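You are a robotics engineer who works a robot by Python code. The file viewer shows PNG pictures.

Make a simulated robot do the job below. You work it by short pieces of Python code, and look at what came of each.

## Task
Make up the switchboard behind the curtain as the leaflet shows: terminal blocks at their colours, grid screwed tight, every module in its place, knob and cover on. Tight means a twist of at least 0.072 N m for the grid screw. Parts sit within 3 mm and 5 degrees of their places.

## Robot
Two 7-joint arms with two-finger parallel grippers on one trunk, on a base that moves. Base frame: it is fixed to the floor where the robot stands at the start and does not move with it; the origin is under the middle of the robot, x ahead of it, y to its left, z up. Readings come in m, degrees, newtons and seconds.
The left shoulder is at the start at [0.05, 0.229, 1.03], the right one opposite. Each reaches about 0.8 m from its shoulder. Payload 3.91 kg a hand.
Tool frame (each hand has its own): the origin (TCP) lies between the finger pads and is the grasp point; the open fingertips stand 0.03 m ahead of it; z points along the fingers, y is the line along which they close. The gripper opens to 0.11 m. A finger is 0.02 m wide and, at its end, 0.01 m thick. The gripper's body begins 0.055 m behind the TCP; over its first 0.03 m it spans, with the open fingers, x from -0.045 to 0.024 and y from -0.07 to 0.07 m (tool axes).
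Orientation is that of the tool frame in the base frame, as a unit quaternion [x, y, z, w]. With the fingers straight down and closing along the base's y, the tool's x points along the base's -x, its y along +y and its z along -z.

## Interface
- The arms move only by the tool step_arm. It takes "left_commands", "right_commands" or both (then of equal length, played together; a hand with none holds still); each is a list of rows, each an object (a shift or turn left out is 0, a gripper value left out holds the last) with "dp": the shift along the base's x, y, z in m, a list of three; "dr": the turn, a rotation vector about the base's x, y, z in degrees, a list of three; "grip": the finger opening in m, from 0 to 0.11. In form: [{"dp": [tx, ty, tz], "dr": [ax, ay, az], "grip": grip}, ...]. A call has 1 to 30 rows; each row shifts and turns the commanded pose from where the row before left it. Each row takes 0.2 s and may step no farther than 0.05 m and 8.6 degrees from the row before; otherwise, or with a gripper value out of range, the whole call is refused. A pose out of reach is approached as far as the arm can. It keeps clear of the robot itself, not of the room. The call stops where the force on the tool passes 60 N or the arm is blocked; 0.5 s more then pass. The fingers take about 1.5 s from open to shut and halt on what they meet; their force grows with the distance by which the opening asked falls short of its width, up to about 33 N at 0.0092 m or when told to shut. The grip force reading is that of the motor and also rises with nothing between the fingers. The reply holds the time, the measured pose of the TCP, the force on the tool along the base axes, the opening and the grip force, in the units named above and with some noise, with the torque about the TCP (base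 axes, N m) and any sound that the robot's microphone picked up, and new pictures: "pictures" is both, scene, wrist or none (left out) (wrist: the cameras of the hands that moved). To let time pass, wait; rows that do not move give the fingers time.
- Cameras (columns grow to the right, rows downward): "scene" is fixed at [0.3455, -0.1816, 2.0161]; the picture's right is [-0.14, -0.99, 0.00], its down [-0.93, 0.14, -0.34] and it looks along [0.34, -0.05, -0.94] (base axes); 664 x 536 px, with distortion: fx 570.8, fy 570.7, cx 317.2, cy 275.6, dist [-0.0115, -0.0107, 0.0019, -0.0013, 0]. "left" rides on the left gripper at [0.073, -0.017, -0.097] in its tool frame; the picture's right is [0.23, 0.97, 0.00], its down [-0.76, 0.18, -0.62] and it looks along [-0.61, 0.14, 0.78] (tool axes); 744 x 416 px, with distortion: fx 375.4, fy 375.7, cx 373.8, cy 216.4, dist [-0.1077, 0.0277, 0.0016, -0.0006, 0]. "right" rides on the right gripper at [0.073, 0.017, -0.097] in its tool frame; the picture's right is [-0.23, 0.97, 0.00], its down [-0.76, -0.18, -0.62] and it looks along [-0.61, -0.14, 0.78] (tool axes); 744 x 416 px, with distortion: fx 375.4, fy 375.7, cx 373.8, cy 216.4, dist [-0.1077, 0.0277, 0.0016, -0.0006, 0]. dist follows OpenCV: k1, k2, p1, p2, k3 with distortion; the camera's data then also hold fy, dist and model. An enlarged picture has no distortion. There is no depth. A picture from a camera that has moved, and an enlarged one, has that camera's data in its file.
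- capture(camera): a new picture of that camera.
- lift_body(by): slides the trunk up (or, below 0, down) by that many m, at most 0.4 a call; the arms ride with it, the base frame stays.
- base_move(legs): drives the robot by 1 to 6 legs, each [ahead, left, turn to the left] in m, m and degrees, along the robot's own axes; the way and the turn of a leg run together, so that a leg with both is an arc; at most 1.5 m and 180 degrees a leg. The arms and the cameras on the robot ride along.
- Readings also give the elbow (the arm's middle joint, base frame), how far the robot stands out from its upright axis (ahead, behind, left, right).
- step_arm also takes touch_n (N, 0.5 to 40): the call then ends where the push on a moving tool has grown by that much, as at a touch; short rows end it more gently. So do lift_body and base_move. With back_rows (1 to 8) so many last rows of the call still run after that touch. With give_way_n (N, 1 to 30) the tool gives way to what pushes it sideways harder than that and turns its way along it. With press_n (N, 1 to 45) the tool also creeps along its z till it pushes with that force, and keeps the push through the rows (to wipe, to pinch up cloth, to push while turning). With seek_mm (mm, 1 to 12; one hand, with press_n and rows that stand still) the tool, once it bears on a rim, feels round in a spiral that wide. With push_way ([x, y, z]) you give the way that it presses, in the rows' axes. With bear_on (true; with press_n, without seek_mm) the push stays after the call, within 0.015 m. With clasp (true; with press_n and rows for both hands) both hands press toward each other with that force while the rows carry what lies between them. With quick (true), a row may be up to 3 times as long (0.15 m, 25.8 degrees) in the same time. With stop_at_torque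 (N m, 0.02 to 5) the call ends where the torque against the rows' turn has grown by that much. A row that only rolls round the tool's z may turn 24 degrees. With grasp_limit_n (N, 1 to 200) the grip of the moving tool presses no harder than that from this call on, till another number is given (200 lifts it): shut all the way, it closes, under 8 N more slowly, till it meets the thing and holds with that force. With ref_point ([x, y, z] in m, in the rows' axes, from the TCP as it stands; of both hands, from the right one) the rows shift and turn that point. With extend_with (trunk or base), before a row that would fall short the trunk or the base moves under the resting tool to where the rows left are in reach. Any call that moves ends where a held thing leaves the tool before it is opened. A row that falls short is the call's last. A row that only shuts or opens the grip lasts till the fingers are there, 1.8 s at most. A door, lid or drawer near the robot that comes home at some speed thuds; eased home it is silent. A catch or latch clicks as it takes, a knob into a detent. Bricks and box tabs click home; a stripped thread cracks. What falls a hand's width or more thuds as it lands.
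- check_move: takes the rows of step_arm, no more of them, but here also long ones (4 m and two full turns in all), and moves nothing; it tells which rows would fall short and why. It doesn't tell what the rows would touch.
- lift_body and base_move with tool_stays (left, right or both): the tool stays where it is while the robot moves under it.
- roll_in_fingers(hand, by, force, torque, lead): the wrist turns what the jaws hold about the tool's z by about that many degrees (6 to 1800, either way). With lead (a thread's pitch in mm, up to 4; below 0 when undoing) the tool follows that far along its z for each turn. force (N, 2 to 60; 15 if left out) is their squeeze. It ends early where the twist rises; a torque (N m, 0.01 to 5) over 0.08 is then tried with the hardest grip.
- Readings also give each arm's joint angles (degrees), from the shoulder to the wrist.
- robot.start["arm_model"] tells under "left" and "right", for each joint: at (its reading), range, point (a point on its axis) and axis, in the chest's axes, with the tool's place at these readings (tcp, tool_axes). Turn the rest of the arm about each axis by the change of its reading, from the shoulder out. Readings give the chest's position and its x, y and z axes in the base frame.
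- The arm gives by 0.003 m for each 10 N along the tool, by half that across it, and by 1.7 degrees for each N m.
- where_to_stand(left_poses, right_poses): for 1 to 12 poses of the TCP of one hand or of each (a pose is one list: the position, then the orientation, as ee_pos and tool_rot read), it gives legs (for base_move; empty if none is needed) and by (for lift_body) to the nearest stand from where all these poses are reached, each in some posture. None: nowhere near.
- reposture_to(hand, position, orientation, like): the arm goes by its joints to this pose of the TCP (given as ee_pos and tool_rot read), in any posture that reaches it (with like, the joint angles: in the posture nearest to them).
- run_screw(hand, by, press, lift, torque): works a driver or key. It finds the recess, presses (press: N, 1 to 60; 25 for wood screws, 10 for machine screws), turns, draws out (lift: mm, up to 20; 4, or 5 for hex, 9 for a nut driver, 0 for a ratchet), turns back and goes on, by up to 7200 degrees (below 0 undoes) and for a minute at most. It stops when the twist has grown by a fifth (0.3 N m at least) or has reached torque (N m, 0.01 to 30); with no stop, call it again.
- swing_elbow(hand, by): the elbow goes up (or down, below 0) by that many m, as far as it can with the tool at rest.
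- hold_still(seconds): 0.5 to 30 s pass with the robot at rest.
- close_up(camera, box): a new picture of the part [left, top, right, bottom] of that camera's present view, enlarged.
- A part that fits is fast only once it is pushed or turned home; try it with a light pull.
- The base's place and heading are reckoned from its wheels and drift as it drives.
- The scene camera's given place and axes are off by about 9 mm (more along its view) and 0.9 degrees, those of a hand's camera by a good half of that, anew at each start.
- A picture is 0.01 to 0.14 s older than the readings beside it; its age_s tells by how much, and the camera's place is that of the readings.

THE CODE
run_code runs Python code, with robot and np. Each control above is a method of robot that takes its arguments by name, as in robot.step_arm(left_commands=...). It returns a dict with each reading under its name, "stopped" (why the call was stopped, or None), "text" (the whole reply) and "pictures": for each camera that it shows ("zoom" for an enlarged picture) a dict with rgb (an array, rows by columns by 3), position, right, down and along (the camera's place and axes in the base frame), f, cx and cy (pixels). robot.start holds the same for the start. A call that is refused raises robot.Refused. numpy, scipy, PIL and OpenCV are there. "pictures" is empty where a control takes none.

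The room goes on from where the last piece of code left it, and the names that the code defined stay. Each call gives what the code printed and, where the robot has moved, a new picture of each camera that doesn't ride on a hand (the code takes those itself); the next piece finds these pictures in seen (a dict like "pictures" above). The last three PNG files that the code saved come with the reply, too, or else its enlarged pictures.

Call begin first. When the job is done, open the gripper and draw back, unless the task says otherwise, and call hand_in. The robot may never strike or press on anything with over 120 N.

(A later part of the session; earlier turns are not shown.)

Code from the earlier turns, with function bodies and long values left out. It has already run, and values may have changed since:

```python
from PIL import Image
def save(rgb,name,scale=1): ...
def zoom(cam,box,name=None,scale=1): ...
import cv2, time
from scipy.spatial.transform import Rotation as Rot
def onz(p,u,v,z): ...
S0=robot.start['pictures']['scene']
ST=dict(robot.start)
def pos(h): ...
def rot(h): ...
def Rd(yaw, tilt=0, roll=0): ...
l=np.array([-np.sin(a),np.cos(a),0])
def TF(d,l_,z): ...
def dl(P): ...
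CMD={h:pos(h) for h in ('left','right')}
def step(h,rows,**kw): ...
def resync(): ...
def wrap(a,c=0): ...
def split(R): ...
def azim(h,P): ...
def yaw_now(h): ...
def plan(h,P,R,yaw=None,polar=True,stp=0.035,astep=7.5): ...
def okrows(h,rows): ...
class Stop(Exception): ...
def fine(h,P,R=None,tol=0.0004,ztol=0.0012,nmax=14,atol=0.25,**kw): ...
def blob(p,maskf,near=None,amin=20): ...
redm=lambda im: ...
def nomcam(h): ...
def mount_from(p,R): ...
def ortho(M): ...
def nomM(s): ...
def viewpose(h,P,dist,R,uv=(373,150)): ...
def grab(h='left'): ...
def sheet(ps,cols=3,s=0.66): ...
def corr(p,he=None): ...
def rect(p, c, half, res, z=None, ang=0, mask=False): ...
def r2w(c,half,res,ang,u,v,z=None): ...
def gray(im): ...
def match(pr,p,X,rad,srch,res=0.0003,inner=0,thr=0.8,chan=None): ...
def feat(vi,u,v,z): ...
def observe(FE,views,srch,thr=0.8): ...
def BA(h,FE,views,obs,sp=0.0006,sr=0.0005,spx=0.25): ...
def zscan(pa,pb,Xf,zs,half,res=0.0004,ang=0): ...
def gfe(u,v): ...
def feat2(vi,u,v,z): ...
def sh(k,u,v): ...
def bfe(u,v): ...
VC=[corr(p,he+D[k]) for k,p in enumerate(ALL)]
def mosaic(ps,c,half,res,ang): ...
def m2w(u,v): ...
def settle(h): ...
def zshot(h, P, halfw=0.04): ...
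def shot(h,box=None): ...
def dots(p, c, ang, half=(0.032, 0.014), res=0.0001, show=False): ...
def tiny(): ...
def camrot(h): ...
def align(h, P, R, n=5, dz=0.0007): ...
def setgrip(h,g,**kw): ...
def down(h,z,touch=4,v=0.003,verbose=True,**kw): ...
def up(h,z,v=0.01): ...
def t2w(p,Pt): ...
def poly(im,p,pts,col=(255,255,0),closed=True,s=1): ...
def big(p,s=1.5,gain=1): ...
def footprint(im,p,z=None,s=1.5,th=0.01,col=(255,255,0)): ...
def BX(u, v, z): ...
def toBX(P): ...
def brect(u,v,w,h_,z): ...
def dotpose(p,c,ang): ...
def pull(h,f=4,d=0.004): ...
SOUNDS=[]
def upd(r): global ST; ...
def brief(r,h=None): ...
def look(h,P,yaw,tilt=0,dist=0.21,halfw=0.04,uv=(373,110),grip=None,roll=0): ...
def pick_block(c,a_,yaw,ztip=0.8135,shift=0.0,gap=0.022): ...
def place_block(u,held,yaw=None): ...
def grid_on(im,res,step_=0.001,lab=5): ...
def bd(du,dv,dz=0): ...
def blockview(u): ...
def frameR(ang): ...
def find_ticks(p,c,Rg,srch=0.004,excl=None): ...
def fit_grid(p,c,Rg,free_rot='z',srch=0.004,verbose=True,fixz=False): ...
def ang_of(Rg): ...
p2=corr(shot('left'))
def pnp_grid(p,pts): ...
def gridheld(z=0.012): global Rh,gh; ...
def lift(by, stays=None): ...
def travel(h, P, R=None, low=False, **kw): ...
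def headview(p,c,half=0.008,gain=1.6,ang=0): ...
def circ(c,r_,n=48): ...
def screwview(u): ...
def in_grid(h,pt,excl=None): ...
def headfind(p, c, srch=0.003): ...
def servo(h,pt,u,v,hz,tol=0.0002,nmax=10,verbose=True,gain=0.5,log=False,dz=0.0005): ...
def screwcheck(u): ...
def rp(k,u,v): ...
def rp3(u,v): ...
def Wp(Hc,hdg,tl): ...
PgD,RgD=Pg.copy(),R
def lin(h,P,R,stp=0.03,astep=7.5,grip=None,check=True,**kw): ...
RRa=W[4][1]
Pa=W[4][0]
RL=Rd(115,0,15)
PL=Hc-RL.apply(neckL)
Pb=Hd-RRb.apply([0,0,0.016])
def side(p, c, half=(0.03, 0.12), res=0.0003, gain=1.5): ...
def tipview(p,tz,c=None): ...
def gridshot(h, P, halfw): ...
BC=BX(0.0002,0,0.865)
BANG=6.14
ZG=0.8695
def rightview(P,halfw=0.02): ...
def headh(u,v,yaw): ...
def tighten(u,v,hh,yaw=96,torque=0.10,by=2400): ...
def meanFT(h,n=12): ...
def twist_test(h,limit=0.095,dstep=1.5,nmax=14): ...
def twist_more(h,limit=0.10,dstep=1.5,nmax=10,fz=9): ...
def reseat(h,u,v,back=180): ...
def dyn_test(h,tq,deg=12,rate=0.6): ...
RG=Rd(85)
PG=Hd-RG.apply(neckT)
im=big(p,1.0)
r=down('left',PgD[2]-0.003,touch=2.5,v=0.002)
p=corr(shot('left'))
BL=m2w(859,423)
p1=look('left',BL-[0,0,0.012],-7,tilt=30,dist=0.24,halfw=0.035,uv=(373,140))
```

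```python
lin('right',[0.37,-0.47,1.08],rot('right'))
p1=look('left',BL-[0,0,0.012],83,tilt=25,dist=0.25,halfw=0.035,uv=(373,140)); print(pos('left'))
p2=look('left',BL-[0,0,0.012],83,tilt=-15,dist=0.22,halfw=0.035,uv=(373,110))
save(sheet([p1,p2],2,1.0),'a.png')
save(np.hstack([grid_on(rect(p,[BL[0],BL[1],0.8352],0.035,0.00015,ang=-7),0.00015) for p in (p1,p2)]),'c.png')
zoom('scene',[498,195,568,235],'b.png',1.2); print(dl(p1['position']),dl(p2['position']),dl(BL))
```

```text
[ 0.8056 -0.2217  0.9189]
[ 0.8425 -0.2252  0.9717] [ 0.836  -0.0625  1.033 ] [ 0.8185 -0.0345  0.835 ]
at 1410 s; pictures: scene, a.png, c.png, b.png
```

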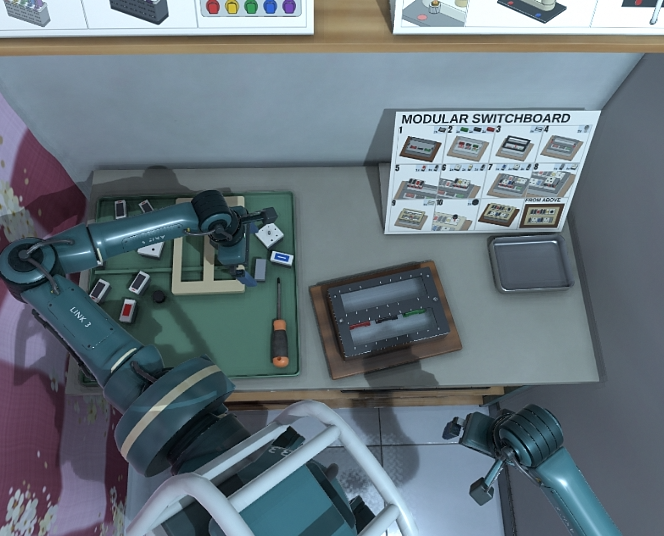

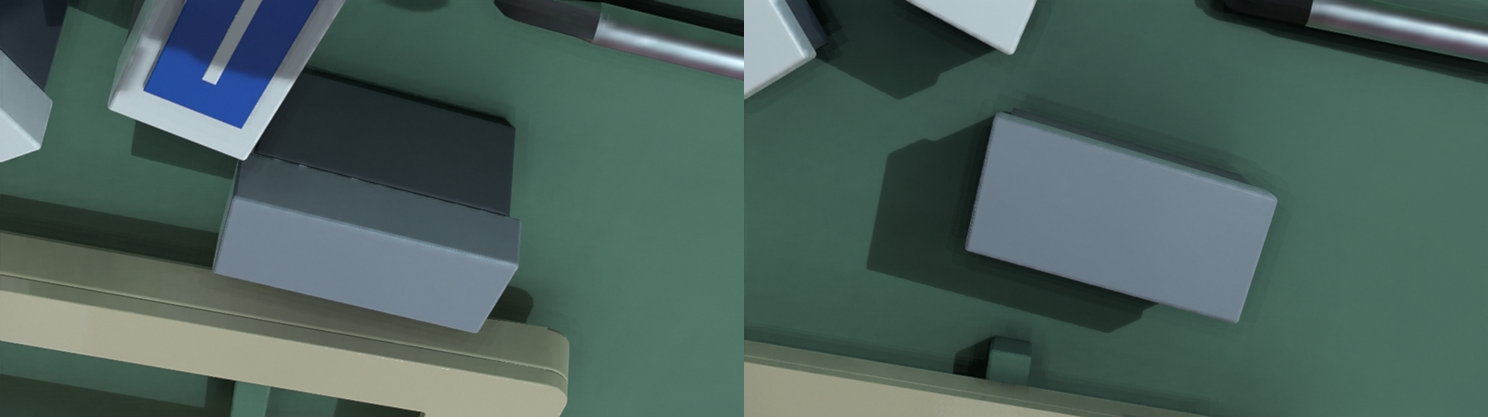

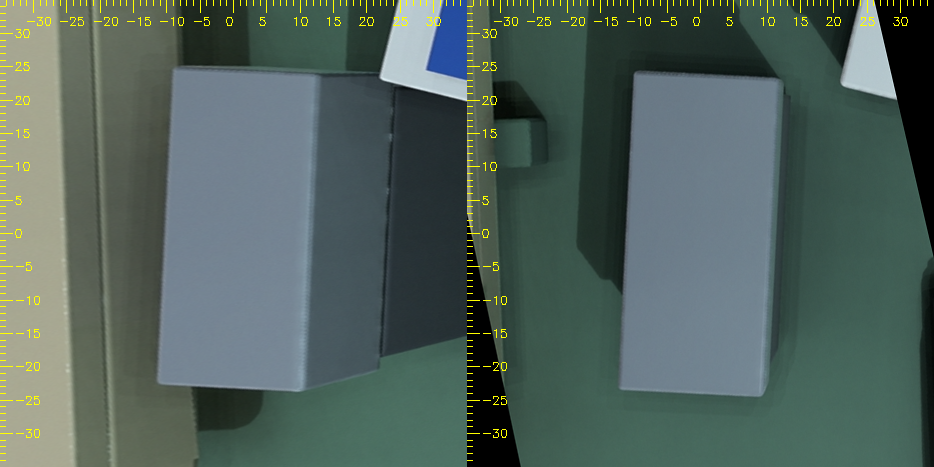

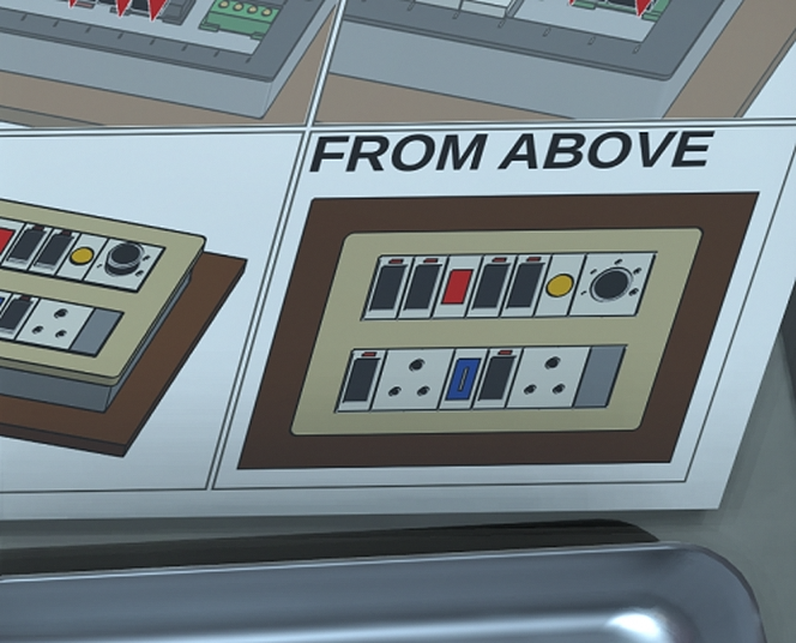

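```python
from scipy.ndimage import map_coordinates
from scipy.optimize import minimize
ZM=0.8352
def rect_pts(c,ang,W,L):
    Rg=frameR(ang); return np.array(c)+Rg.apply([[-W/2,-L/2,0],[W/2,-L/2,0],[W/2,L/2,0],[-W/2,L/2,0]])
def fit_face(p,c,ang,W,L=0.0478,srch=0.004,asr=6,res=0.0001):
    half=(W/2+srch+0.006,L/2+srch+0.006); im=np.sqrt(gray(rect(p,c,half,res,ang=ang))+5); im=cv2.GaussianBlur(im,(0,0),2.0)
    gx=cv2.Sobel(im,cv2.CV_32F,1,0); gy=cv2.Sobel(im,cv2.CV_32F,0,1); nx,ny=round(half[0]/res),round(half[1]/res)
    t=np.linspace(-0.44,0.44,40); o=np.ones_like(t)
    E=np.vstack([np.c_[-W/2*o,t*L,-o,0*o],np.c_[W/2*o,t*L,o,0*o],np.c_[t*W,-L/2*o,0*o,-o],np.c_[t*W,L/2*o,0*o,o]])
    def sc(x):
        a=np.radians(x[2]); ca,sa=np.cos(a),np.sin(a)
        X=x[0]*1e-3+ca*E[:,0]-sa*E[:,1]; Y=x[1]*1e-3+sa*E[:,0]+ca*E[:,1]; NX=ca*E[:,2]-sa*E[:,3]; NY=sa*E[:,2]+ca*E[:,3]
        co=[ny-Y/res,nx+X/res]; g=-(map_coordinates(gx,co,order=1)*NX-map_coordinates(gy,co,order=1)*NY)
        g=np.where(g>0,g,-0.3*g); return -np.sqrt(g+1e-3).mean()
    s=srch*1000; G=[(sc((x,y,a)),x,y,a) for a in np.arange(-asr,asr+0.1,1.0) for x in np.arange(-s,s+0.01,0.4) for y in np.arange(-s,s+0.01,0.4)]
    b=min(G); r=minimize(sc,b[1:],method='Nelder-Mead',options=dict(initial_simplex=np.array(b[1:])+np.array([[0,0,0],[.3,0,0],[0,.3,0],[0,0,.5]])))
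    return np.array(c)+frameR(ang).apply([r.x[0]*1e-3,r.x[1]*1e-3,0]),ang+r.x[2],-r.fun
W1,W2=0.0218,0.0443
MODS=dict(A=((209,133),2.7,W1,13),B=((334,133),23,W1,12),C=((194,257),92.7,W1,13),D=((331,485),146,W1,13),E=((160,522),151,W1,13),F=((172,660),69,W1,13),red=((293,615),-14,W1,11),yel=((135,353),-8,W1,13),S1=((365,308),73,W2,13),S2=((237,820),17,W2,13),dim=((894,252),-56,W2,1),usb=((954,368),-109,W1,0),blank=((859,423),-9.5,W1,1))
MP={}; ims=[]
for k,(uv,a_,W_,vi) in MODS.items():
    c=m2w(*uv); c[2]=ZM
    best=None
    for j in range(18):
        im,ok=rect(VC[j],c,0.03,0.002,mask=True)
        if ok.min()>0:
            s_=np.hypot(*(VC[j]['position']-c)[:2])
            if best is None or s_<best[0]: best=(s_,j)
    vi=best[1] if best else vi
    c,a2,s=fit_face(VC[vi],c,a_,W_); MP[k]=[c,a2,W_]; print(k,vi,dl(c),round(a2,1),round(s,2))
    im=np.ascontiguousarray(rect(VC[vi],c,(0.034,0.04),0.0004,ang=a2)); cv2.rectangle(im,(round(85-W_/2/0.0004),round(100-0.0239/0.0004)),(round(85+W_/2/0.0004),round(100+0.0239/0.0004)),(255,255,0),1); cv2.putText(im,k,(3,14),0,0.5,(255,255,0),1); ims.append(im)
save(sheet(ims,7,1.0),'a.png')
```

```text
A 13 [0.9634 0.2908 0.8352] 2.7 1.53
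B 9 [0.9642 0.2279 0.8352] 26.4 1.39
C 11 [0.9012 0.2982 0.8352] 91.9 1.66
D 13 [0.7874 0.2301 0.8352] 146.5 1.73
E 13 [0.769  0.3157 0.8352] 148.3 1.78
F 13 [0.7017 0.3082 0.8352] 66.1 1.08
red 14 [0.7235 0.2482 0.8352] -15.6 1.12
yel 12 [0.8535 0.3279 0.8352] -7.7 1.87
S1 10 [0.8759 0.2127 0.8352] 71.3 1.88
S2 13 [0.6224 0.2776 0.8352] 18.4 1.5
dim 1 [ 0.9038 -0.0521  0.8352] -56.2 1.89
usb 8 [ 0.8457 -0.0816  0.8352] -110.8 2.13
blank 4 [ 0.8183 -0.0341  0.8352] -9.9 1.6
at 1410 s; pictures: a.png
```

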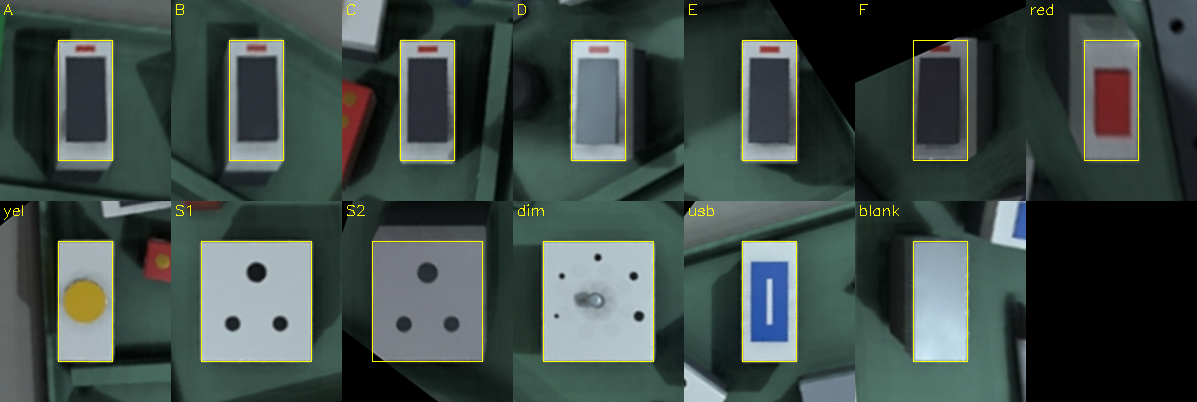

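```python
def fit_sides(p,c,ang,W,L=0.0478,srch=0.002,res=0.00005,span=0.40):
    # only the long edges: sideways place and turn
    half=(W/2+srch+0.003,L/2); im=np.sqrt(gray(rect(p,c,half,res,ang=ang))+5); im=cv2.GaussianBlur(im,(0,0),3.0)
    gx=cv2.Sobel(im,cv2.CV_32F,1,0); nx,ny=round(half[0]/res),round(half[1]/res); t=np.linspace(-span,span,60)*L
    def edge(s,x,a): g=-s*map_coordinates(gx,[ny-t/res,nx+(s*W/2+x*1e-3-np.radians(a)*t)/res],order=1); return np.sqrt(np.where(g>0,g,-0.3*g)+1e-3).mean()
    G=[(edge(1,x,a)+edge(-1,x,a),x,a) for a in np.arange(-1.5,1.51,0.25) for x in np.arange(-srch*1e3,srch*1e3+0.01,0.05)]
    b=max(G); e=[max((edge(s,x,b[2]),x) for x in np.arange(b[1]-0.6,b[1]+0.61,0.025))[1] for s in (-1,1)]
    return np.array(c)+frameR(ang).apply([b[1]*1e-3,0,0]),ang+b[2],e
def pick_mod(k,flip=False,shift=0.0,gap=0.054,ztop=ZM,depth=0.0075,hover=0.93):
    c,a_,W_=MP[k]; c=np.array([c[0],c[1],ztop]); a_=a_+(180 if flip else 0)
    yaw=wrap(a_+90,azim('left',c)+130); R=Rd(yaw)
    if pos('left')[2]<hover-0.002: up('left',hover,v=0.015)
    travel('left',[c[0],c[1],hover],R,yaw=yaw,grip=0.075)
    travel('left',c+[0,0,0.065]+R.apply([0.0,0,0]),R,yaw=yaw,stp=0.015); settle('left')
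    p=zshot('left',c,0.034); c,a_,s=fit_face(p,c,a_,W_,srch=0.003,asr=4); yaw=wrap(a_+90,yaw); R=Rd(yaw); print(k,'at',c,round(a_,2),round(s,2),'j7',ST['left_joint angles'][6])
    setgrip('left',gap); T=c+R.apply([shift,0,0])
    align('left',T+[0,0,0.042],R,n=3)
    p=zshot('left',c,0.034); im=big(p,1.0); footprint(im,p,ztop,s=1.0); poly(im,p,rect_pts(c,a_,W_,0.0478),(0,255,255),s=1.0); save(im,'a.png')
    r=down('left',ztop+0.03-depth,touch=3,verbose=False)
    if r['stopped']: raise Stop('touch on the way down')
    zs=[shot('left')['tcpm'][2]]
    for i in range(2): settle('left'); zs.append(shot('left')['tcpm'][2])
    r=setgrip('left',0.0,grasp_limit_n=20); zs.append(shot('left')['tcpm'][2]); hz=np.mean(zs)-ztop; print('gap',ST['left_finger_gap'],'force',ST['left_gripper_force'],'hz',np.round((np.array(zs)-ztop)*1000,1))
    if not 0.044<ST['left_finger_gap']<0.049: raise Stop('bad grip')
    def inhand():
        p=zshot('left',pos('left')-[0,0,hz],0.03); c0=t2w(p,[-shift,0,hz]); y=split(p['Rt'])[0]
        c1,a1,e=fit_sides(p,c0,y-90,W_); h=p['Rt'].inv().apply(c1-p['tcpm']); print('in hand',(h*1000).round(2),'turn',round(a1-y+90,2),'edges',np.round(e,2)); return h,p,c1,a1
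    inhand()
    up('left',ztop+0.06,v=0.005); up('left',hover,v=0.012)
    h,p,c1,a1=inhand(); im=big(p,1.0); poly(im,p,rect_pts(c1,a1,W_,0.0478),(0,255,255),s=1.0); save(im,'b.png')
    return np.array([h[0],0,hz])
held=pick_mod('C')
```

```text
C at [0.9314 0.1854 0.8352] 91.63 2.39 j7 20.4
gap 0.0469 force 18.6 hz [21.6 22.3 22.2 21.5]
in hand [-0.55  0.   21.92] turn 0.0 edges [-0.55 -0.55]
in hand [-0.55  0.   21.92] turn 0.0 edges [-0.55 -0.6 ]
at 1427 s; pictures: scene, a.png, b.png
```

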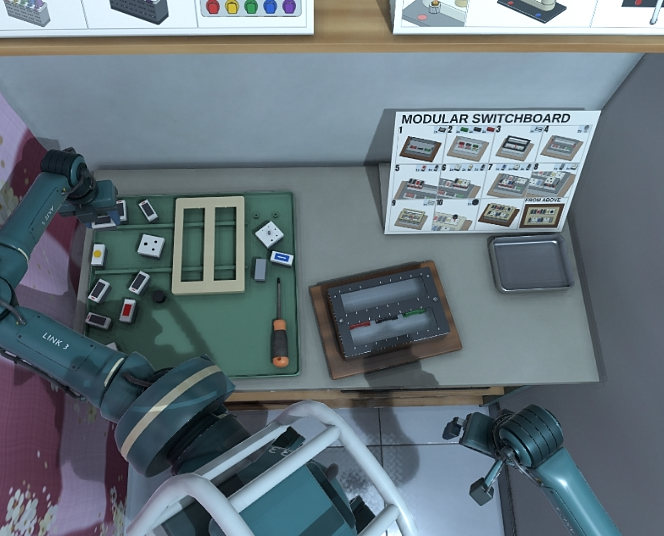

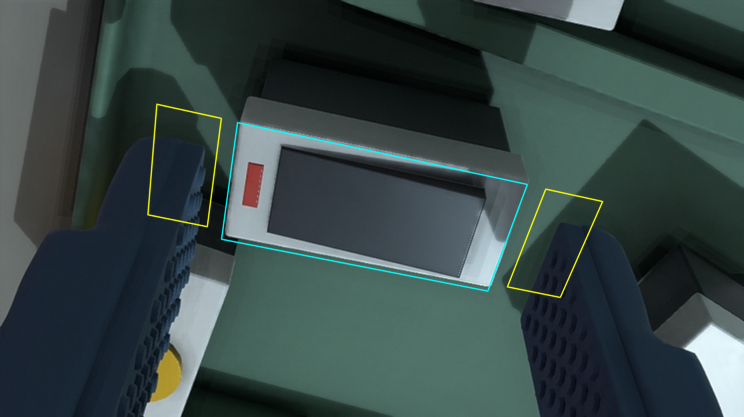

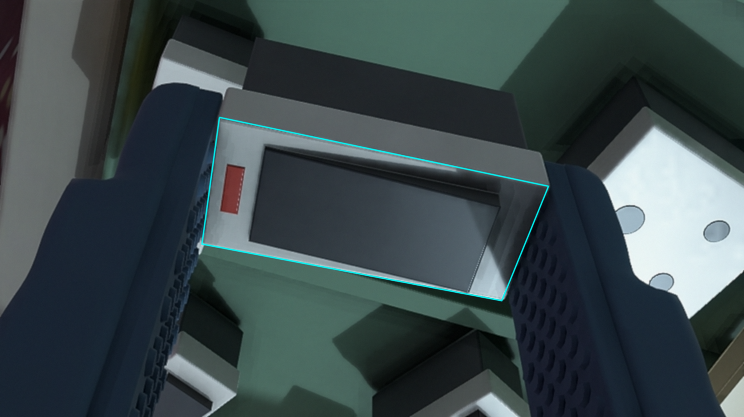

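```python
PLACED=[]   # (u,v,width)
HELDBOX=[None]
def seg_hits(o,P,lo,hi):
    d=P-o; d=np.where(abs(d)<1e-9,1e-9,d); t0=(lo-o)/d; t1=(hi-o)/d; tn=np.minimum(t0,t1).max(); tf=np.maximum(t0,t1).min(); return tn<tf and tf>0 and tn<1
def tick_hidden(p,c,Rg,t):
    o=Rg.inv().apply(p['position']-c); g=p['gap']/2; ot=p['Rt'].inv().apply(p['position']-p['tcpm'])
    for dv in (-0.003,0.003):
        P=t+[0,dv,0]
        for u,v,w in PLACED:
            if seg_hits(o,P+[0,0,1e-4],np.array([u-w/2-0.0005,v-0.0238,0]),np.array([u+w/2+0.0005,v+0.0238,0.0098])): return True
        Pt=p['Rt'].inv().apply(c+Rg.apply(P)-p['tcpm'])
        bx=[([-0.011,g-0.001,-0.06],[0.011,g+0.011,0.031]),([-0.011,-g-0.011,-0.06],[0.011,-g+0.001,0.031]),([-0.011,g,-0.06],[0.011,g+0.017,0.007]),([-0.011,-g-0.017,-0.06],[0.011,-g,0.007]),([-0.045,-0.07,-0.09],[0.025,0.07,-0.053])]+([HELDBOX[0]] if HELDBOX[0] is not None else [])
        if any(seg_hits(ot,Pt,np.array(a),np.array(b)) for a,b in bx): return True
    return False
_find_ticks=find_ticks
def find_ticks(p,c,Rg,srch=0.004,excl=None):
    return _find_ticks(p,c,Rg,srch,excl=lambda t:tick_hidden(p,c,Rg,t))
def relocate():
    global BC,BANG
    q=corr(shot('left')); f=fit_grid(q,BX(0,0,ZG),frameR(BANG),'z',verbose=False,srch=0.005)
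    d=toBX(f[0])-[0,0,ZG]; print('grid',(d*1000).round(2),round(ang_of(f[1]),2),f[2],round(f[3],2))
    if np.hypot(*d[:2])>0.0015: BC=np.array([f[0][0],f[0][1],0.865])
    BANG=0.6*BANG+0.4*ang_of(f[1])
def square(h,R,n=3):
    for i in range(n):
        dr=(R*shot(h)['Rt'].inv()).as_rotvec(degrees=True)
        if np.linalg.norm(dr)<0.2: break
        step(h,[{'dr':(dr*0.4).tolist()}]*2+[{}])
    return dr.round(2)
def slot_u(i,n=1): return -0.09+0.0225*(i-1+n/2)
def hover_mod(u,v,W_,held,du=0.0):
    HELDBOX[0]=(held+[-W_/2-0.0005,-0.0245,-0.012],held+[W_/2+0.0005,0.0245,0.0315])
    R=Rd(BANG+90); T=BX(u+du,v,0)-R.apply(held*[1,1,0]); zs=ZG+0.031+held[2]
    up('left',0.965,v=0.02)
    travel('left',T+[0,0,0.965],R,yaw=96,stp=0.03); settle('left'); relocate(); R=Rd(BANG+90)
    print('square',square('left',R))
    bot=held+[0,0,0.031]
    servo('left',bot,u+du,v,0.014,tol=0.0005,nmax=5)
    return bot
u,v=slot_u(1),0.036
bot=hover_mod(u,v,W1,held,du=0.0002)
servo('left',bot,u+0.0002,v,0.002,tol=0.00025,nmax=8)
p=gridshot('left',BX(u+0.005,v,ZG+0.008),0.03); im=big(p,1.4,1.4); poly(im,p,brect(0,0.036,0.1806,0.0426,ZG),s=1.4)
poly(im,p,t2w(p,bot+np.array([[0.0105,0.021,0],[0.0105,-0.021,0],[-0.0105,-0.021,0],[-0.0105,0.021,0]])),(0,255,255),s=1.4); save(im,'a.png')
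```

```text
grid [ 0.77  0.   -0.57] 6.11 12 0.15
square [-0.12  0.3   0.25]
servo 5 err mm [-0.48 -0.22  0.18] ticks 13 0.16
servo 3 err mm [ 0.01 -0.12 -0.6 ] ticks 13 0.13
at 1447 s; pictures: scene, a.png
```

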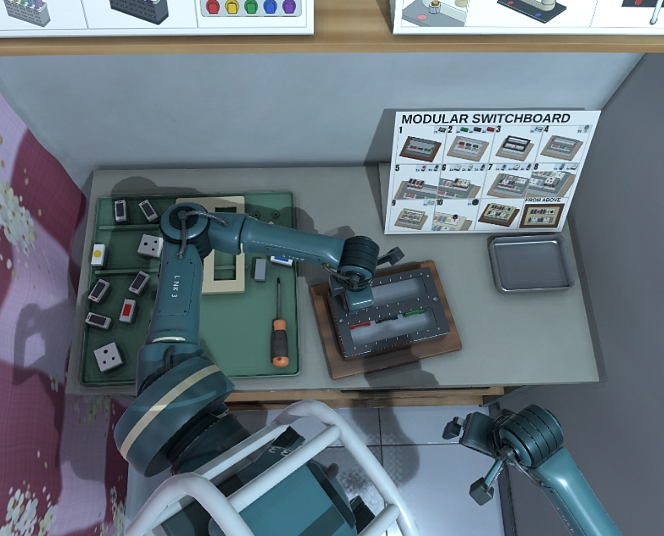

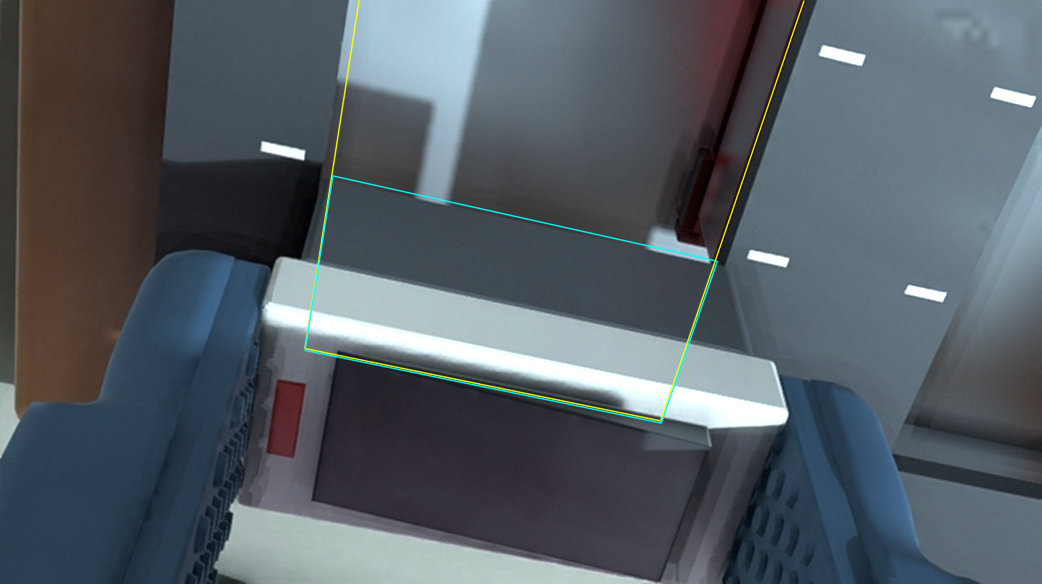

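```python
def where(bot,u,v):
    loc,f,q=in_grid('left',bot); e=(loc-[u,v,-0.0215])*1000; print('  off seat mm',e.round(2),'F',ST['left_contact_force']); return e
r=down('left',CMD['left'][2]-0.014,touch=3,v=0.002); where(bot,u,v)
servo('left',bot,u,v,-0.0175,tol=0.0003,nmax=4) if not r['stopped'] else None
r=down('left',CMD['left'][2]-0.009,touch=10,v=0.001); where(bot,u,v)
p=gridshot('left',BX(u+0.005,v,ZG+0.008),0.03); save(big(p,1.0,1.2),'a.png')
```

```text
l: p=[ 0.6979 -0.312   0.9147] F=[0.3, 1.2, -1.2] T=[0.01, 0.01, 0.01] gap=0.0469 gf=19.2 t=1448.5 stop=stopped in row 8 (left hand): the force on the tool changed by as much as w 
  off seat mm [-0.79  0.65 13.28] F [0.3, 1.2, -1.2]
l: p=[ 0.6966 -0.3117  0.9075] F=[-0.6, 3.3, 4.6] T=[0.15, 0.02, -0.04] gap=0.0469 gf=18.8 t=1450.8 stop=None 
  off seat mm [-0.81  0.39  7.11] F [-0.6, 3.3, 4.6]
at 1451 s; pictures: scene, a.png
```

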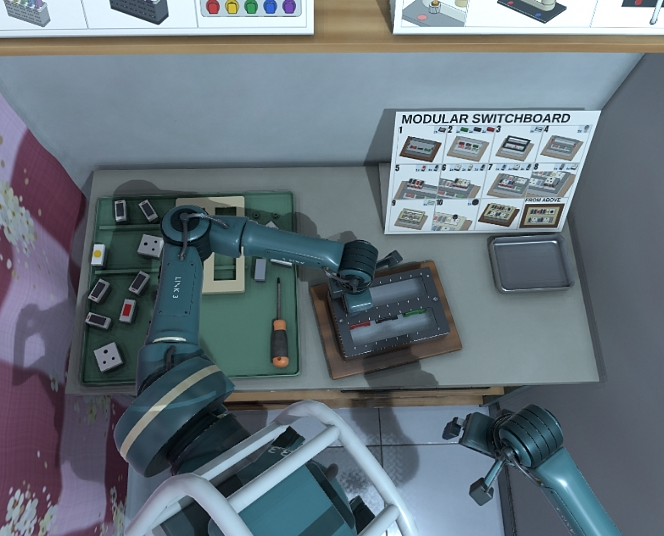

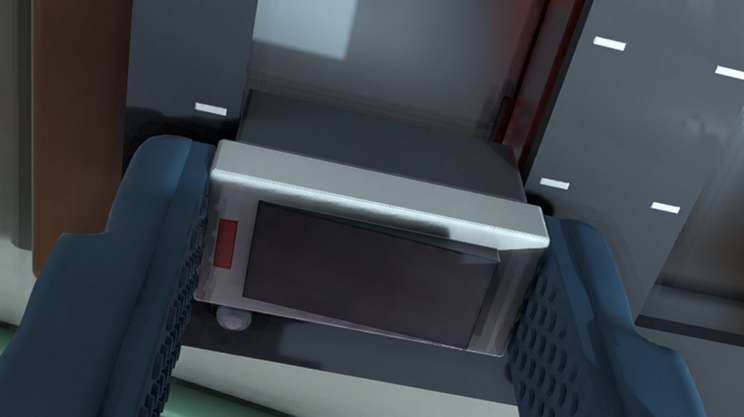

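```python
for i in range(4):
    r=down('left',CMD['left'][2]-0.003,touch=10,v=0.001); e=where(bot,u,v)
    if r['stopped'] or r.get('heard') or ST['left_contact_force'][2]>14: break
p=gridshot('left',BX(u+0.005,v,ZG+0.008),0.03); save(big(p,1.0,1.2),'a.png')
```

```text
l: p=[ 0.6967 -0.3115  0.9077] F=[0.7, 5.2, 7.9] T=[0.19, -0.01, -0.03] gap=0.0469 gf=19.2 t=1451.9 stop=None 
  off seat mm [-0.75  0.26  5.78] F [0.7, 5.2, 7.9]
l: p=[ 0.6978 -0.3114  0.9036] F=[-0.6, 4.2, 9.3] T=[0.22, 0.01, 0.01] gap=0.0469 gf=19.2 t=1453.1 stop=None 
  off seat mm [-0.74  0.11  3.05] F [-0.6, 4.2, 9.3]
  HEARD snap t 1454.1
l: p=[ 0.6973 -0.312   0.9012] F=[0.4, 5.0, 7.7] T=[0.22, -0.06, -0.01] gap=0.0469 gf=18.9 t=1454.1 stop=None 
  off seat mm [-0.76 -0.09  0.41] F [0.4, 5.0, 7.7]
at 1454 s; pictures: scene, a.png
```

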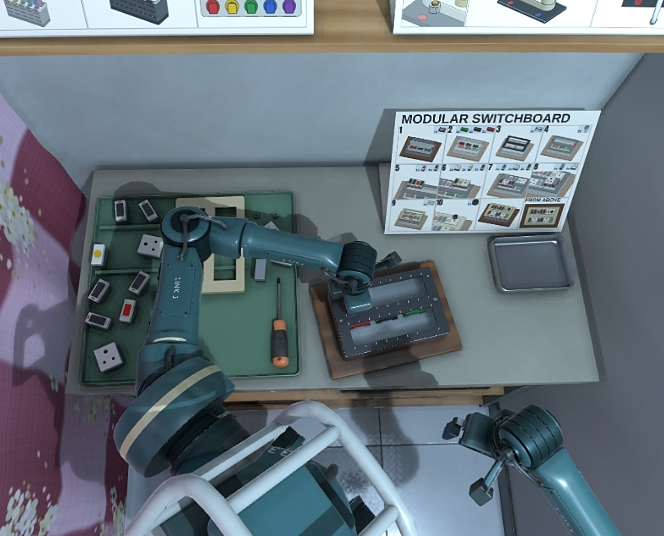

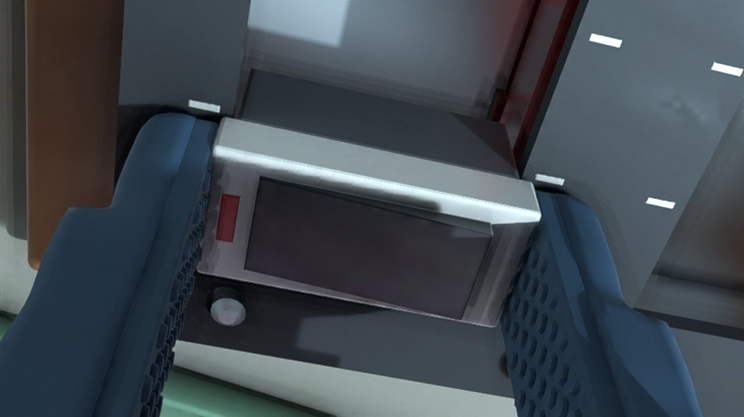

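```python
def release_mod(u,v,W_):
    F=np.array(ST['left_contact_force']); step('left',[{'dp':(np.clip(F*[0.00012,0.00012,0.0002],-0.002,0.002)).tolist()},{}])
    print('  unloaded',ST['left_contact_force']); setgrip('left',0.056); HELDBOX[0]=None; PLACED.append((u,v,W_)); up('left',0.93,v=0.006)
def check_mod(u,v,W_,tilt=-18,yaw=96):
    R=Rd(yaw,tilt); travel('left',viewpose('left',BX(u,v,ZG+0.0097),0.2,R,uv=(373,95)),R,yaw=yaw,grip=0.09); settle('left')
    p=gridshot('left',BX(u,v,ZG+0.0097),0.034); c,a_,s=fit_face(p,BX(u,v,ZG+0.0097),BANG,W_,srch=0.002,asr=2)
    print('  face off mm',((toBX(c)-[u,v,0])[:2]*1000).round(2),'turn',round(a_-BANG,2),'score',round(s,2),'ticks',p['fit'][2],'cam',toBX(p['position']))
    return p,c
release_mod(u,v,W1)
p,c=check_mod(u,v,W1,tilt=-10); p2,c2=check_mod(u,v,W1,tilt=-10,yaw=-84)
save(np.hstack([grid_on(rect(q,BX(u+0.01,v,ZG+0.0097),0.032,0.00012,ang=BANG),0.00012) for q in (p,p2)]),'a.png')
```

```text
unloaded [0.6, 3.0, 6.8]
  face off mm [-0.2  -0.26] turn -0.0 score 2.62 ticks 9 cam [-0.0459  0.05    1.0697]
  face off mm [0.08 0.22] turn 0.22 score 2.21 ticks 20 cam [-0.1142  0.0213  1.0693]
at 1466 s; pictures: scene, a.png
```

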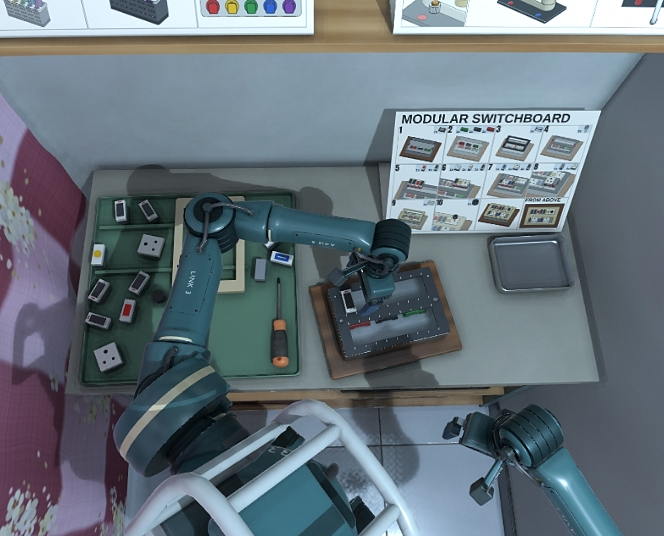

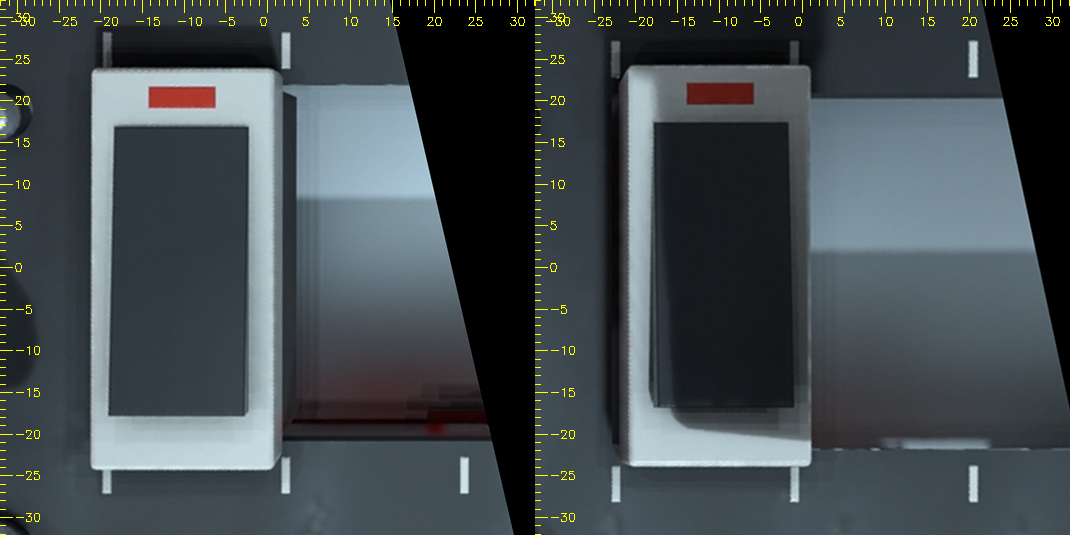

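```python
def relief(h,kz=0.0002,kxy=0.00012,zmin=1.5):
    F=np.array(ST[h+'_contact_force']); d=F*[kxy,kxy,0]; d[2]=max(F[2]-zmin,0)*kz
    step(h,[{'dp':np.clip(d,-0.002,0.002).tolist()},{}])
def release_mod(u,v,W_):
    for i in range(4):
        if np.linalg.norm(ST['left_contact_force'])<3: break
        relief('left')
    print('  unloaded',ST['left_contact_force']); setgrip('left',0.056); HELDBOX[0]=None; PLACED.append((u,v,W_)); up('left',0.93,v=0.006)
def where(bot,u,v):
    loc,f,q=in_grid('left',bot); e=(loc-[u,v,-0.0211])*1000; print('  off seat',e.round(2),'F',ST['left_contact_force'],'n',f[2]); return e
def place_mod(u,v,W_,held,bias=0.0005):
    bot=hover_mod(u,v,W_,held+[bias,0,0])
    for attempt in range(3):
        servo('left',bot,u,v,0.002,tol=0.0003,nmax=6)
        ns=len(SOUNDS)
        r=down('left',CMD['left'][2]-0.011,touch=4,v=0.002,verbose=False); e=where(bot,u,v)
        if e[2]<19: break
        print('  on the rim; again'); step('left',[{'dp':[0,0,0.001]}]*3)
    else: raise Stop('does not enter')
    for i in range(9):
        F=np.array(ST['left_contact_force']); dxy=np.clip(F*[0.0001,0.0001,0],-0.0006,0.0006)
        r=step('left',[{'dp':(dxy/3+[0,0,-0.001]).tolist()}]*3,touch_n=12); e=where(bot,u,v)
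        if len(SOUNDS)>ns or ST['left_contact_force'][2]>18 or (r['stopped'] and e[2]>2): break
    if len(SOUNDS)==ns or SOUNDS[-1][1]!='snap':
        save(big(gridshot('left',BX(u+0.005,v,ZG+0.008),0.03),1.0,1.2),'c.png'); raise Stop('no snap')
    release_mod(u,v,W_)
    p,c=check_mod(u,v,W_,tilt=-10)
    save(corr(shot('left'))['rgb'],'c.png')
held=pick_mod('A'); place_mod(slot_u(2),0.036,W1,held)
```

```text
A at [0.992  0.1708 0.8352] 2.7 2.32 j7 -74.6
gap 0.0471 force 17.4 hz [21.9 20.9 20.9 21.5]
in hand [ 0.7   0.   21.33] turn 0.0 edges [0.7  0.75]
in hand [ 0.85  0.   21.33] turn 0.5 edges [0.88 0.8 ]
grid [ 0.88  0.03 -0.42] 6.16 13 0.13
square [ 0.29 -0.28  0.22]
servo 5 err mm [-0.21 -0.28 -0.7 ] ticks 14 0.22
servo 2 err mm [-0.06  0.18 -0.18] ticks 14 0.2
l: p=[ 0.6992 -0.3342  0.9152] F=[0.1, -1.0, -0.2] T=[0.0, -0.02, 0.0] gap=0.0471 gf=17.6 t=1505.7 stop=stopped in row 6 (left hand): the force on the tool changed by as much as w 
  off seat [ 0.64 -0.16 14.1 ] F [0.1, -1.0, -0.2] n 12
  off seat [ 0.63 -0.18 12.85] F [0.5, -0.5, 2.3] n 12
  off seat [ 0.69 -0.08 10.56] F [-0.8, -1.7, 3.4] n 12
  off seat [0.7  0.06 8.35] F [-0.3, 0.5, 4.8] n 12
  off seat [0.69 0.06 7.08] F [-0.7, 0.5, 9.0] n 12
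  off seat [0.74 0.15 4.18] F [-0.4, 1.9, 8.9] n 12
  HEARD snap t 1511.5
  off seat [0.82 0.13 1.77] F [-0.6, -1.2, 9.4] n 12
  unloaded [-0.3, -0.1, 3.1]
  face off mm [-0.64 -0.18] turn 0.48 score 2.47 ticks 10 cam [-0.0239  0.0504  1.0709]
at 1518 s; pictures: scene, a.png, b.png, c.png
```

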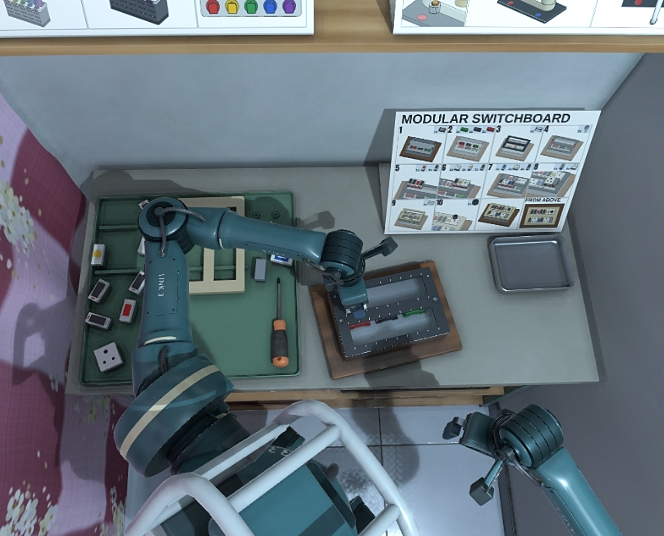

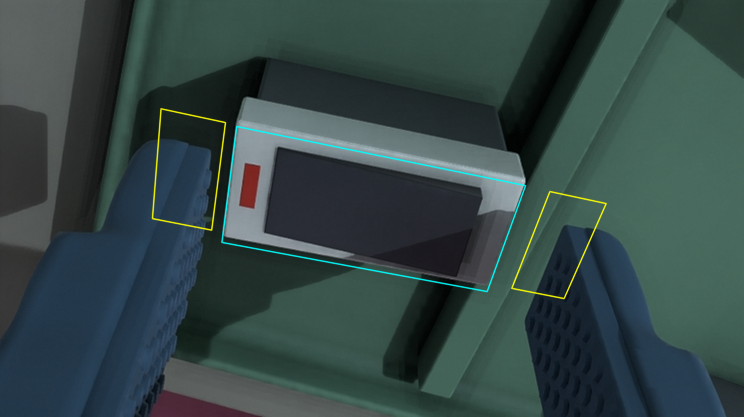

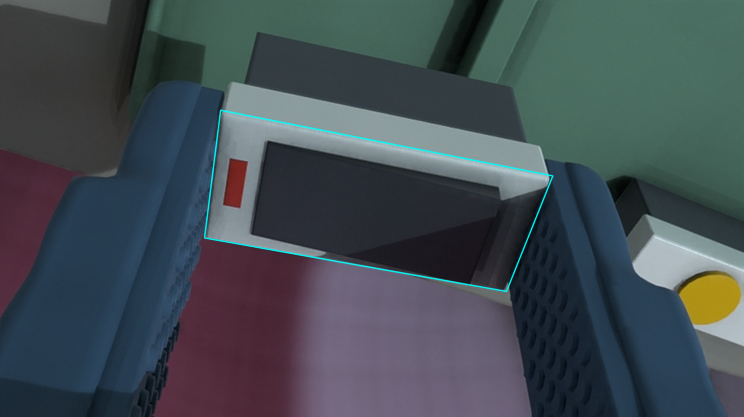

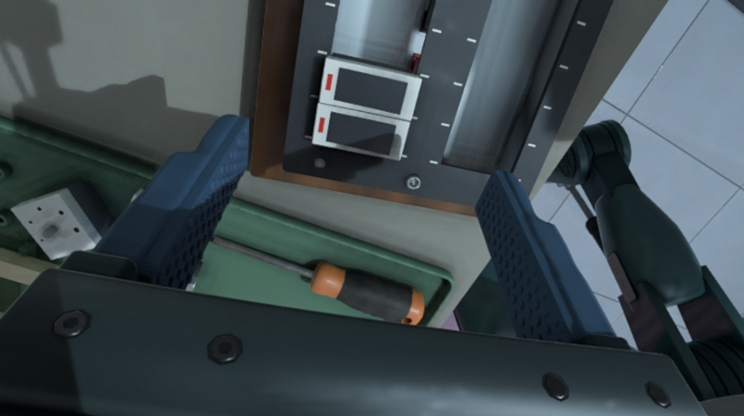

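```python
def sideview(u,v,tilt=25,yaw=6,halfw=0.025,dist=0.22):
    p=look('left',BX(u,v,ZG+0.006),yaw,tilt=tilt,dist=dist,halfw=halfw,uv=(373,120),grip=0.11); return p
up('left',0.97,v=0.02)
p=sideview(-0.0675,0.012,dist=0.25); print(pos('left')); save(big(p,1.3,1.3)[::-1,::-1],'a.png')
```

```text
[ 0.5975 -0.3366  0.9831]
at 1522 s; pictures: scene, a.png
```

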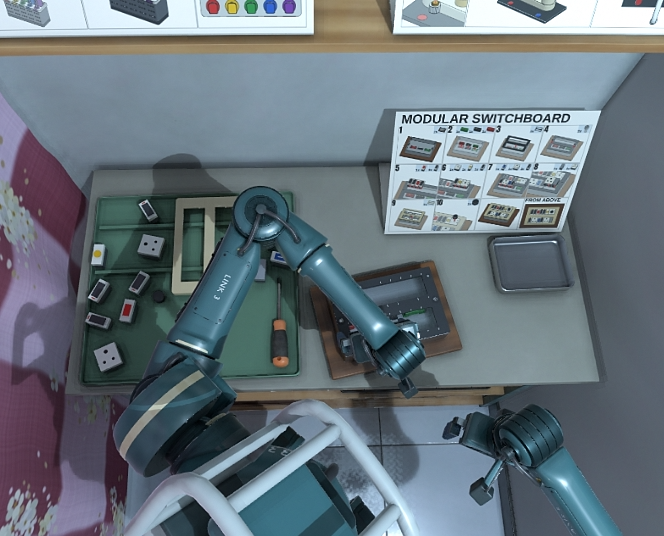

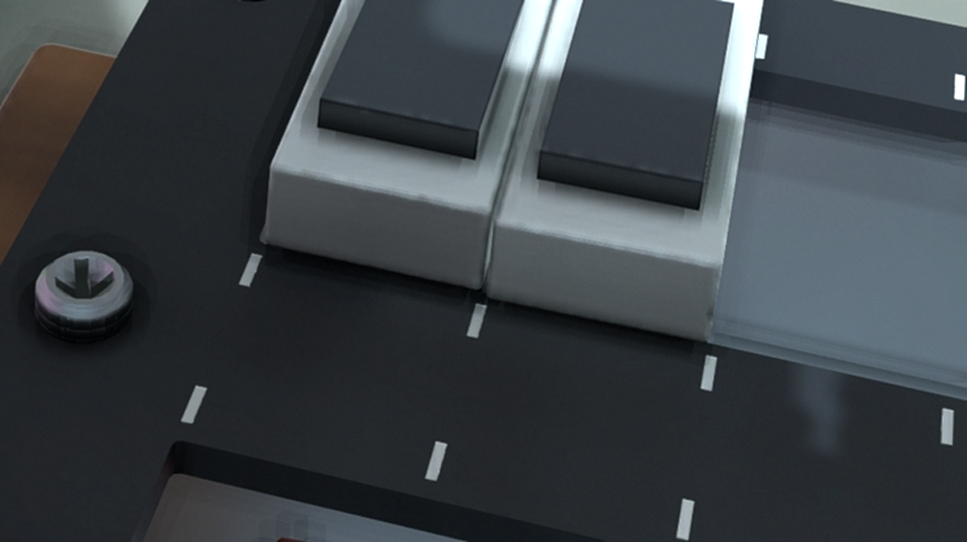

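```python
def do_mod(k,i,row,**kw):
    W_=MP[k][2]; nn=1 if W_<0.03 else 2
    held=pick_mod(k,**kw); A_=np.array(Image.open('a.png'))
    place_mod(slot_u(i,nn),0.036 if row==1 else -0.036,W_,held,bias=0.0002); C_=np.array(Image.open('c.png'))
    import os
    for f_ in ('a.png','b.png','c.png'): os.remove(f_)
    return [A_,C_]
up('left',0.99,v=0.02); travel('left',BX(-0.06,0.03,0.98),Rd(60),yaw=60)
ims=do_mod('red',3,1); ims+=do_mod('D',4,1)
save(sheet(ims,2,0.75),'a.png')
```

```text
red at [0.7498 0.1573 0.8352] -15.6 1.92 j7 -69.2
gap 0.0472 force 17.6 hz [22.5 22.5 21.9 21.3]
in hand [-1.2  -0.   22.06] turn 0.25 edges [-1.23 -0.8 ]
in hand [-1.15 -0.   22.06] turn 0.0 edges [-1.2 -0.9]
grid [0.29 0.6  0.12] 6.07 13 0.16
square [-0.04 -0.   -0.24]
servo 4 err mm [-0.48 -0.09  0.15] ticks 14 0.19
servo 6 err mm [0.04 0.15 0.17] ticks 14 0.22
  off seat [ 0.2  -0.35 13.76] F [0.8, 0.7, 2.3] n 12
  off seat [ 0.17 -0.39 10.32] F [-0.1, 0.8, 2.7] n 12
  off seat [ 0.11 -0.4   7.56] F [-0.5, 1.4, 2.8] n 12
  off seat [ 0.22 -0.31  6.74] F [0.1, 1.3, 6.4] n 12
  off seat [ 0.17 -0.29  5.24] F [-0.5, 1.9, 11.0] n 12
  off seat [ 0.13 -0.22  1.23] F [-0.4, 1.7, 9.3] n 12
  HEARD snap t 1571.4
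  off seat [ 0.15 -0.15 -0.65] F [-0.3, 3.1, 10.9] n 12
  unloaded [0.5, -1.2, 4.1]
  face off mm [ 0.1 -0.3] turn -0.0 score 2.69 ticks 11 cam [0.0023 0.0505 1.0694]
D at [0.8099 0.1324 0.8352] 146.4 2.54 j7 95.8
gap 0.0473 force 18.4 hz [21.3 21.2 21.6 21.6]
in hand [-1.6  -0.   21.42] turn 0.25 edges [-1.58 -1.7 ]
in hand [-1.5   0.   21.42] turn 0.0 edges [-1.4  -1.65]
grid [-0.01  0.15 -0.83] 6.09 13 0.14
square [-0.1   0.31  0.16]
servo 5 err mm [-0.02  0.12 -0.64] ticks 15 0.19
servo 2 err mm [ 0.13  0.19 -0.32] ticks 15 0.21
l: p=[ 0.7043 -0.3799  0.9168] F=[-0.1, 0.2, -3.0] T=[0.0, 0.01, 0.0] gap=0.0473 gf=18.9 t=1615.6 stop=stopped in row 6 (left hand): the force on the tool changed by as much as w 
  off seat [-0.5  -0.27 15.92] F [-0.1, 0.2, -3.0] n 15
  off seat [-0.47 -0.24 16.19] F [-0.3, 0.1, 2.9] n 15
  off seat [-0.4  -0.09 12.5 ] F [-0.7, 0.7, 3.0] n 15
  off seat [-0.5  -0.12 11.68] F [-1.5, 3.1, 4.9] n 15
  off seat [-0.42  0.17 10.13] F [-0.6, 1.3, 9.2] n 15
  off seat [-0.39 -0.06  9.09] F [0.4, 3.5, 12.1] n 15
  HEARD snap t 1621.2
  off seat [-0.3  -0.11  4.31] F [-1.4, 1.6, 9.3] n 15
  unloaded [-0.3, -0.5, 3.6]
  face off mm [-0.46 -0.19] turn -0.12 score 2.5 ticks 12 cam [0.0231 0.0511 1.0708]
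Traceback (most recent call last):
  File "code133", line 11, in <module>
    save(sheet(ims,2,0.75),'a.png')
         ~~~~~^^^^^^^^^^^^
  File "code22", line 19, in sheet
    return np.vstack([np.hstack(ims[i:i+cols]) for i in range(0,len(ims),cols)])
                      ~~~~~~~~~^^^^^^^^^^^^^^^
ValueError: all the input array dimensions except for the concatenation axis must match exactly, but along dimension 0, the array at index 0 has size 313 and the array at index 1 has size 312
at 1627 s; pictures: scene, 2391_zoom.png, 2394_zoom.png, 2447_zoom.png
```

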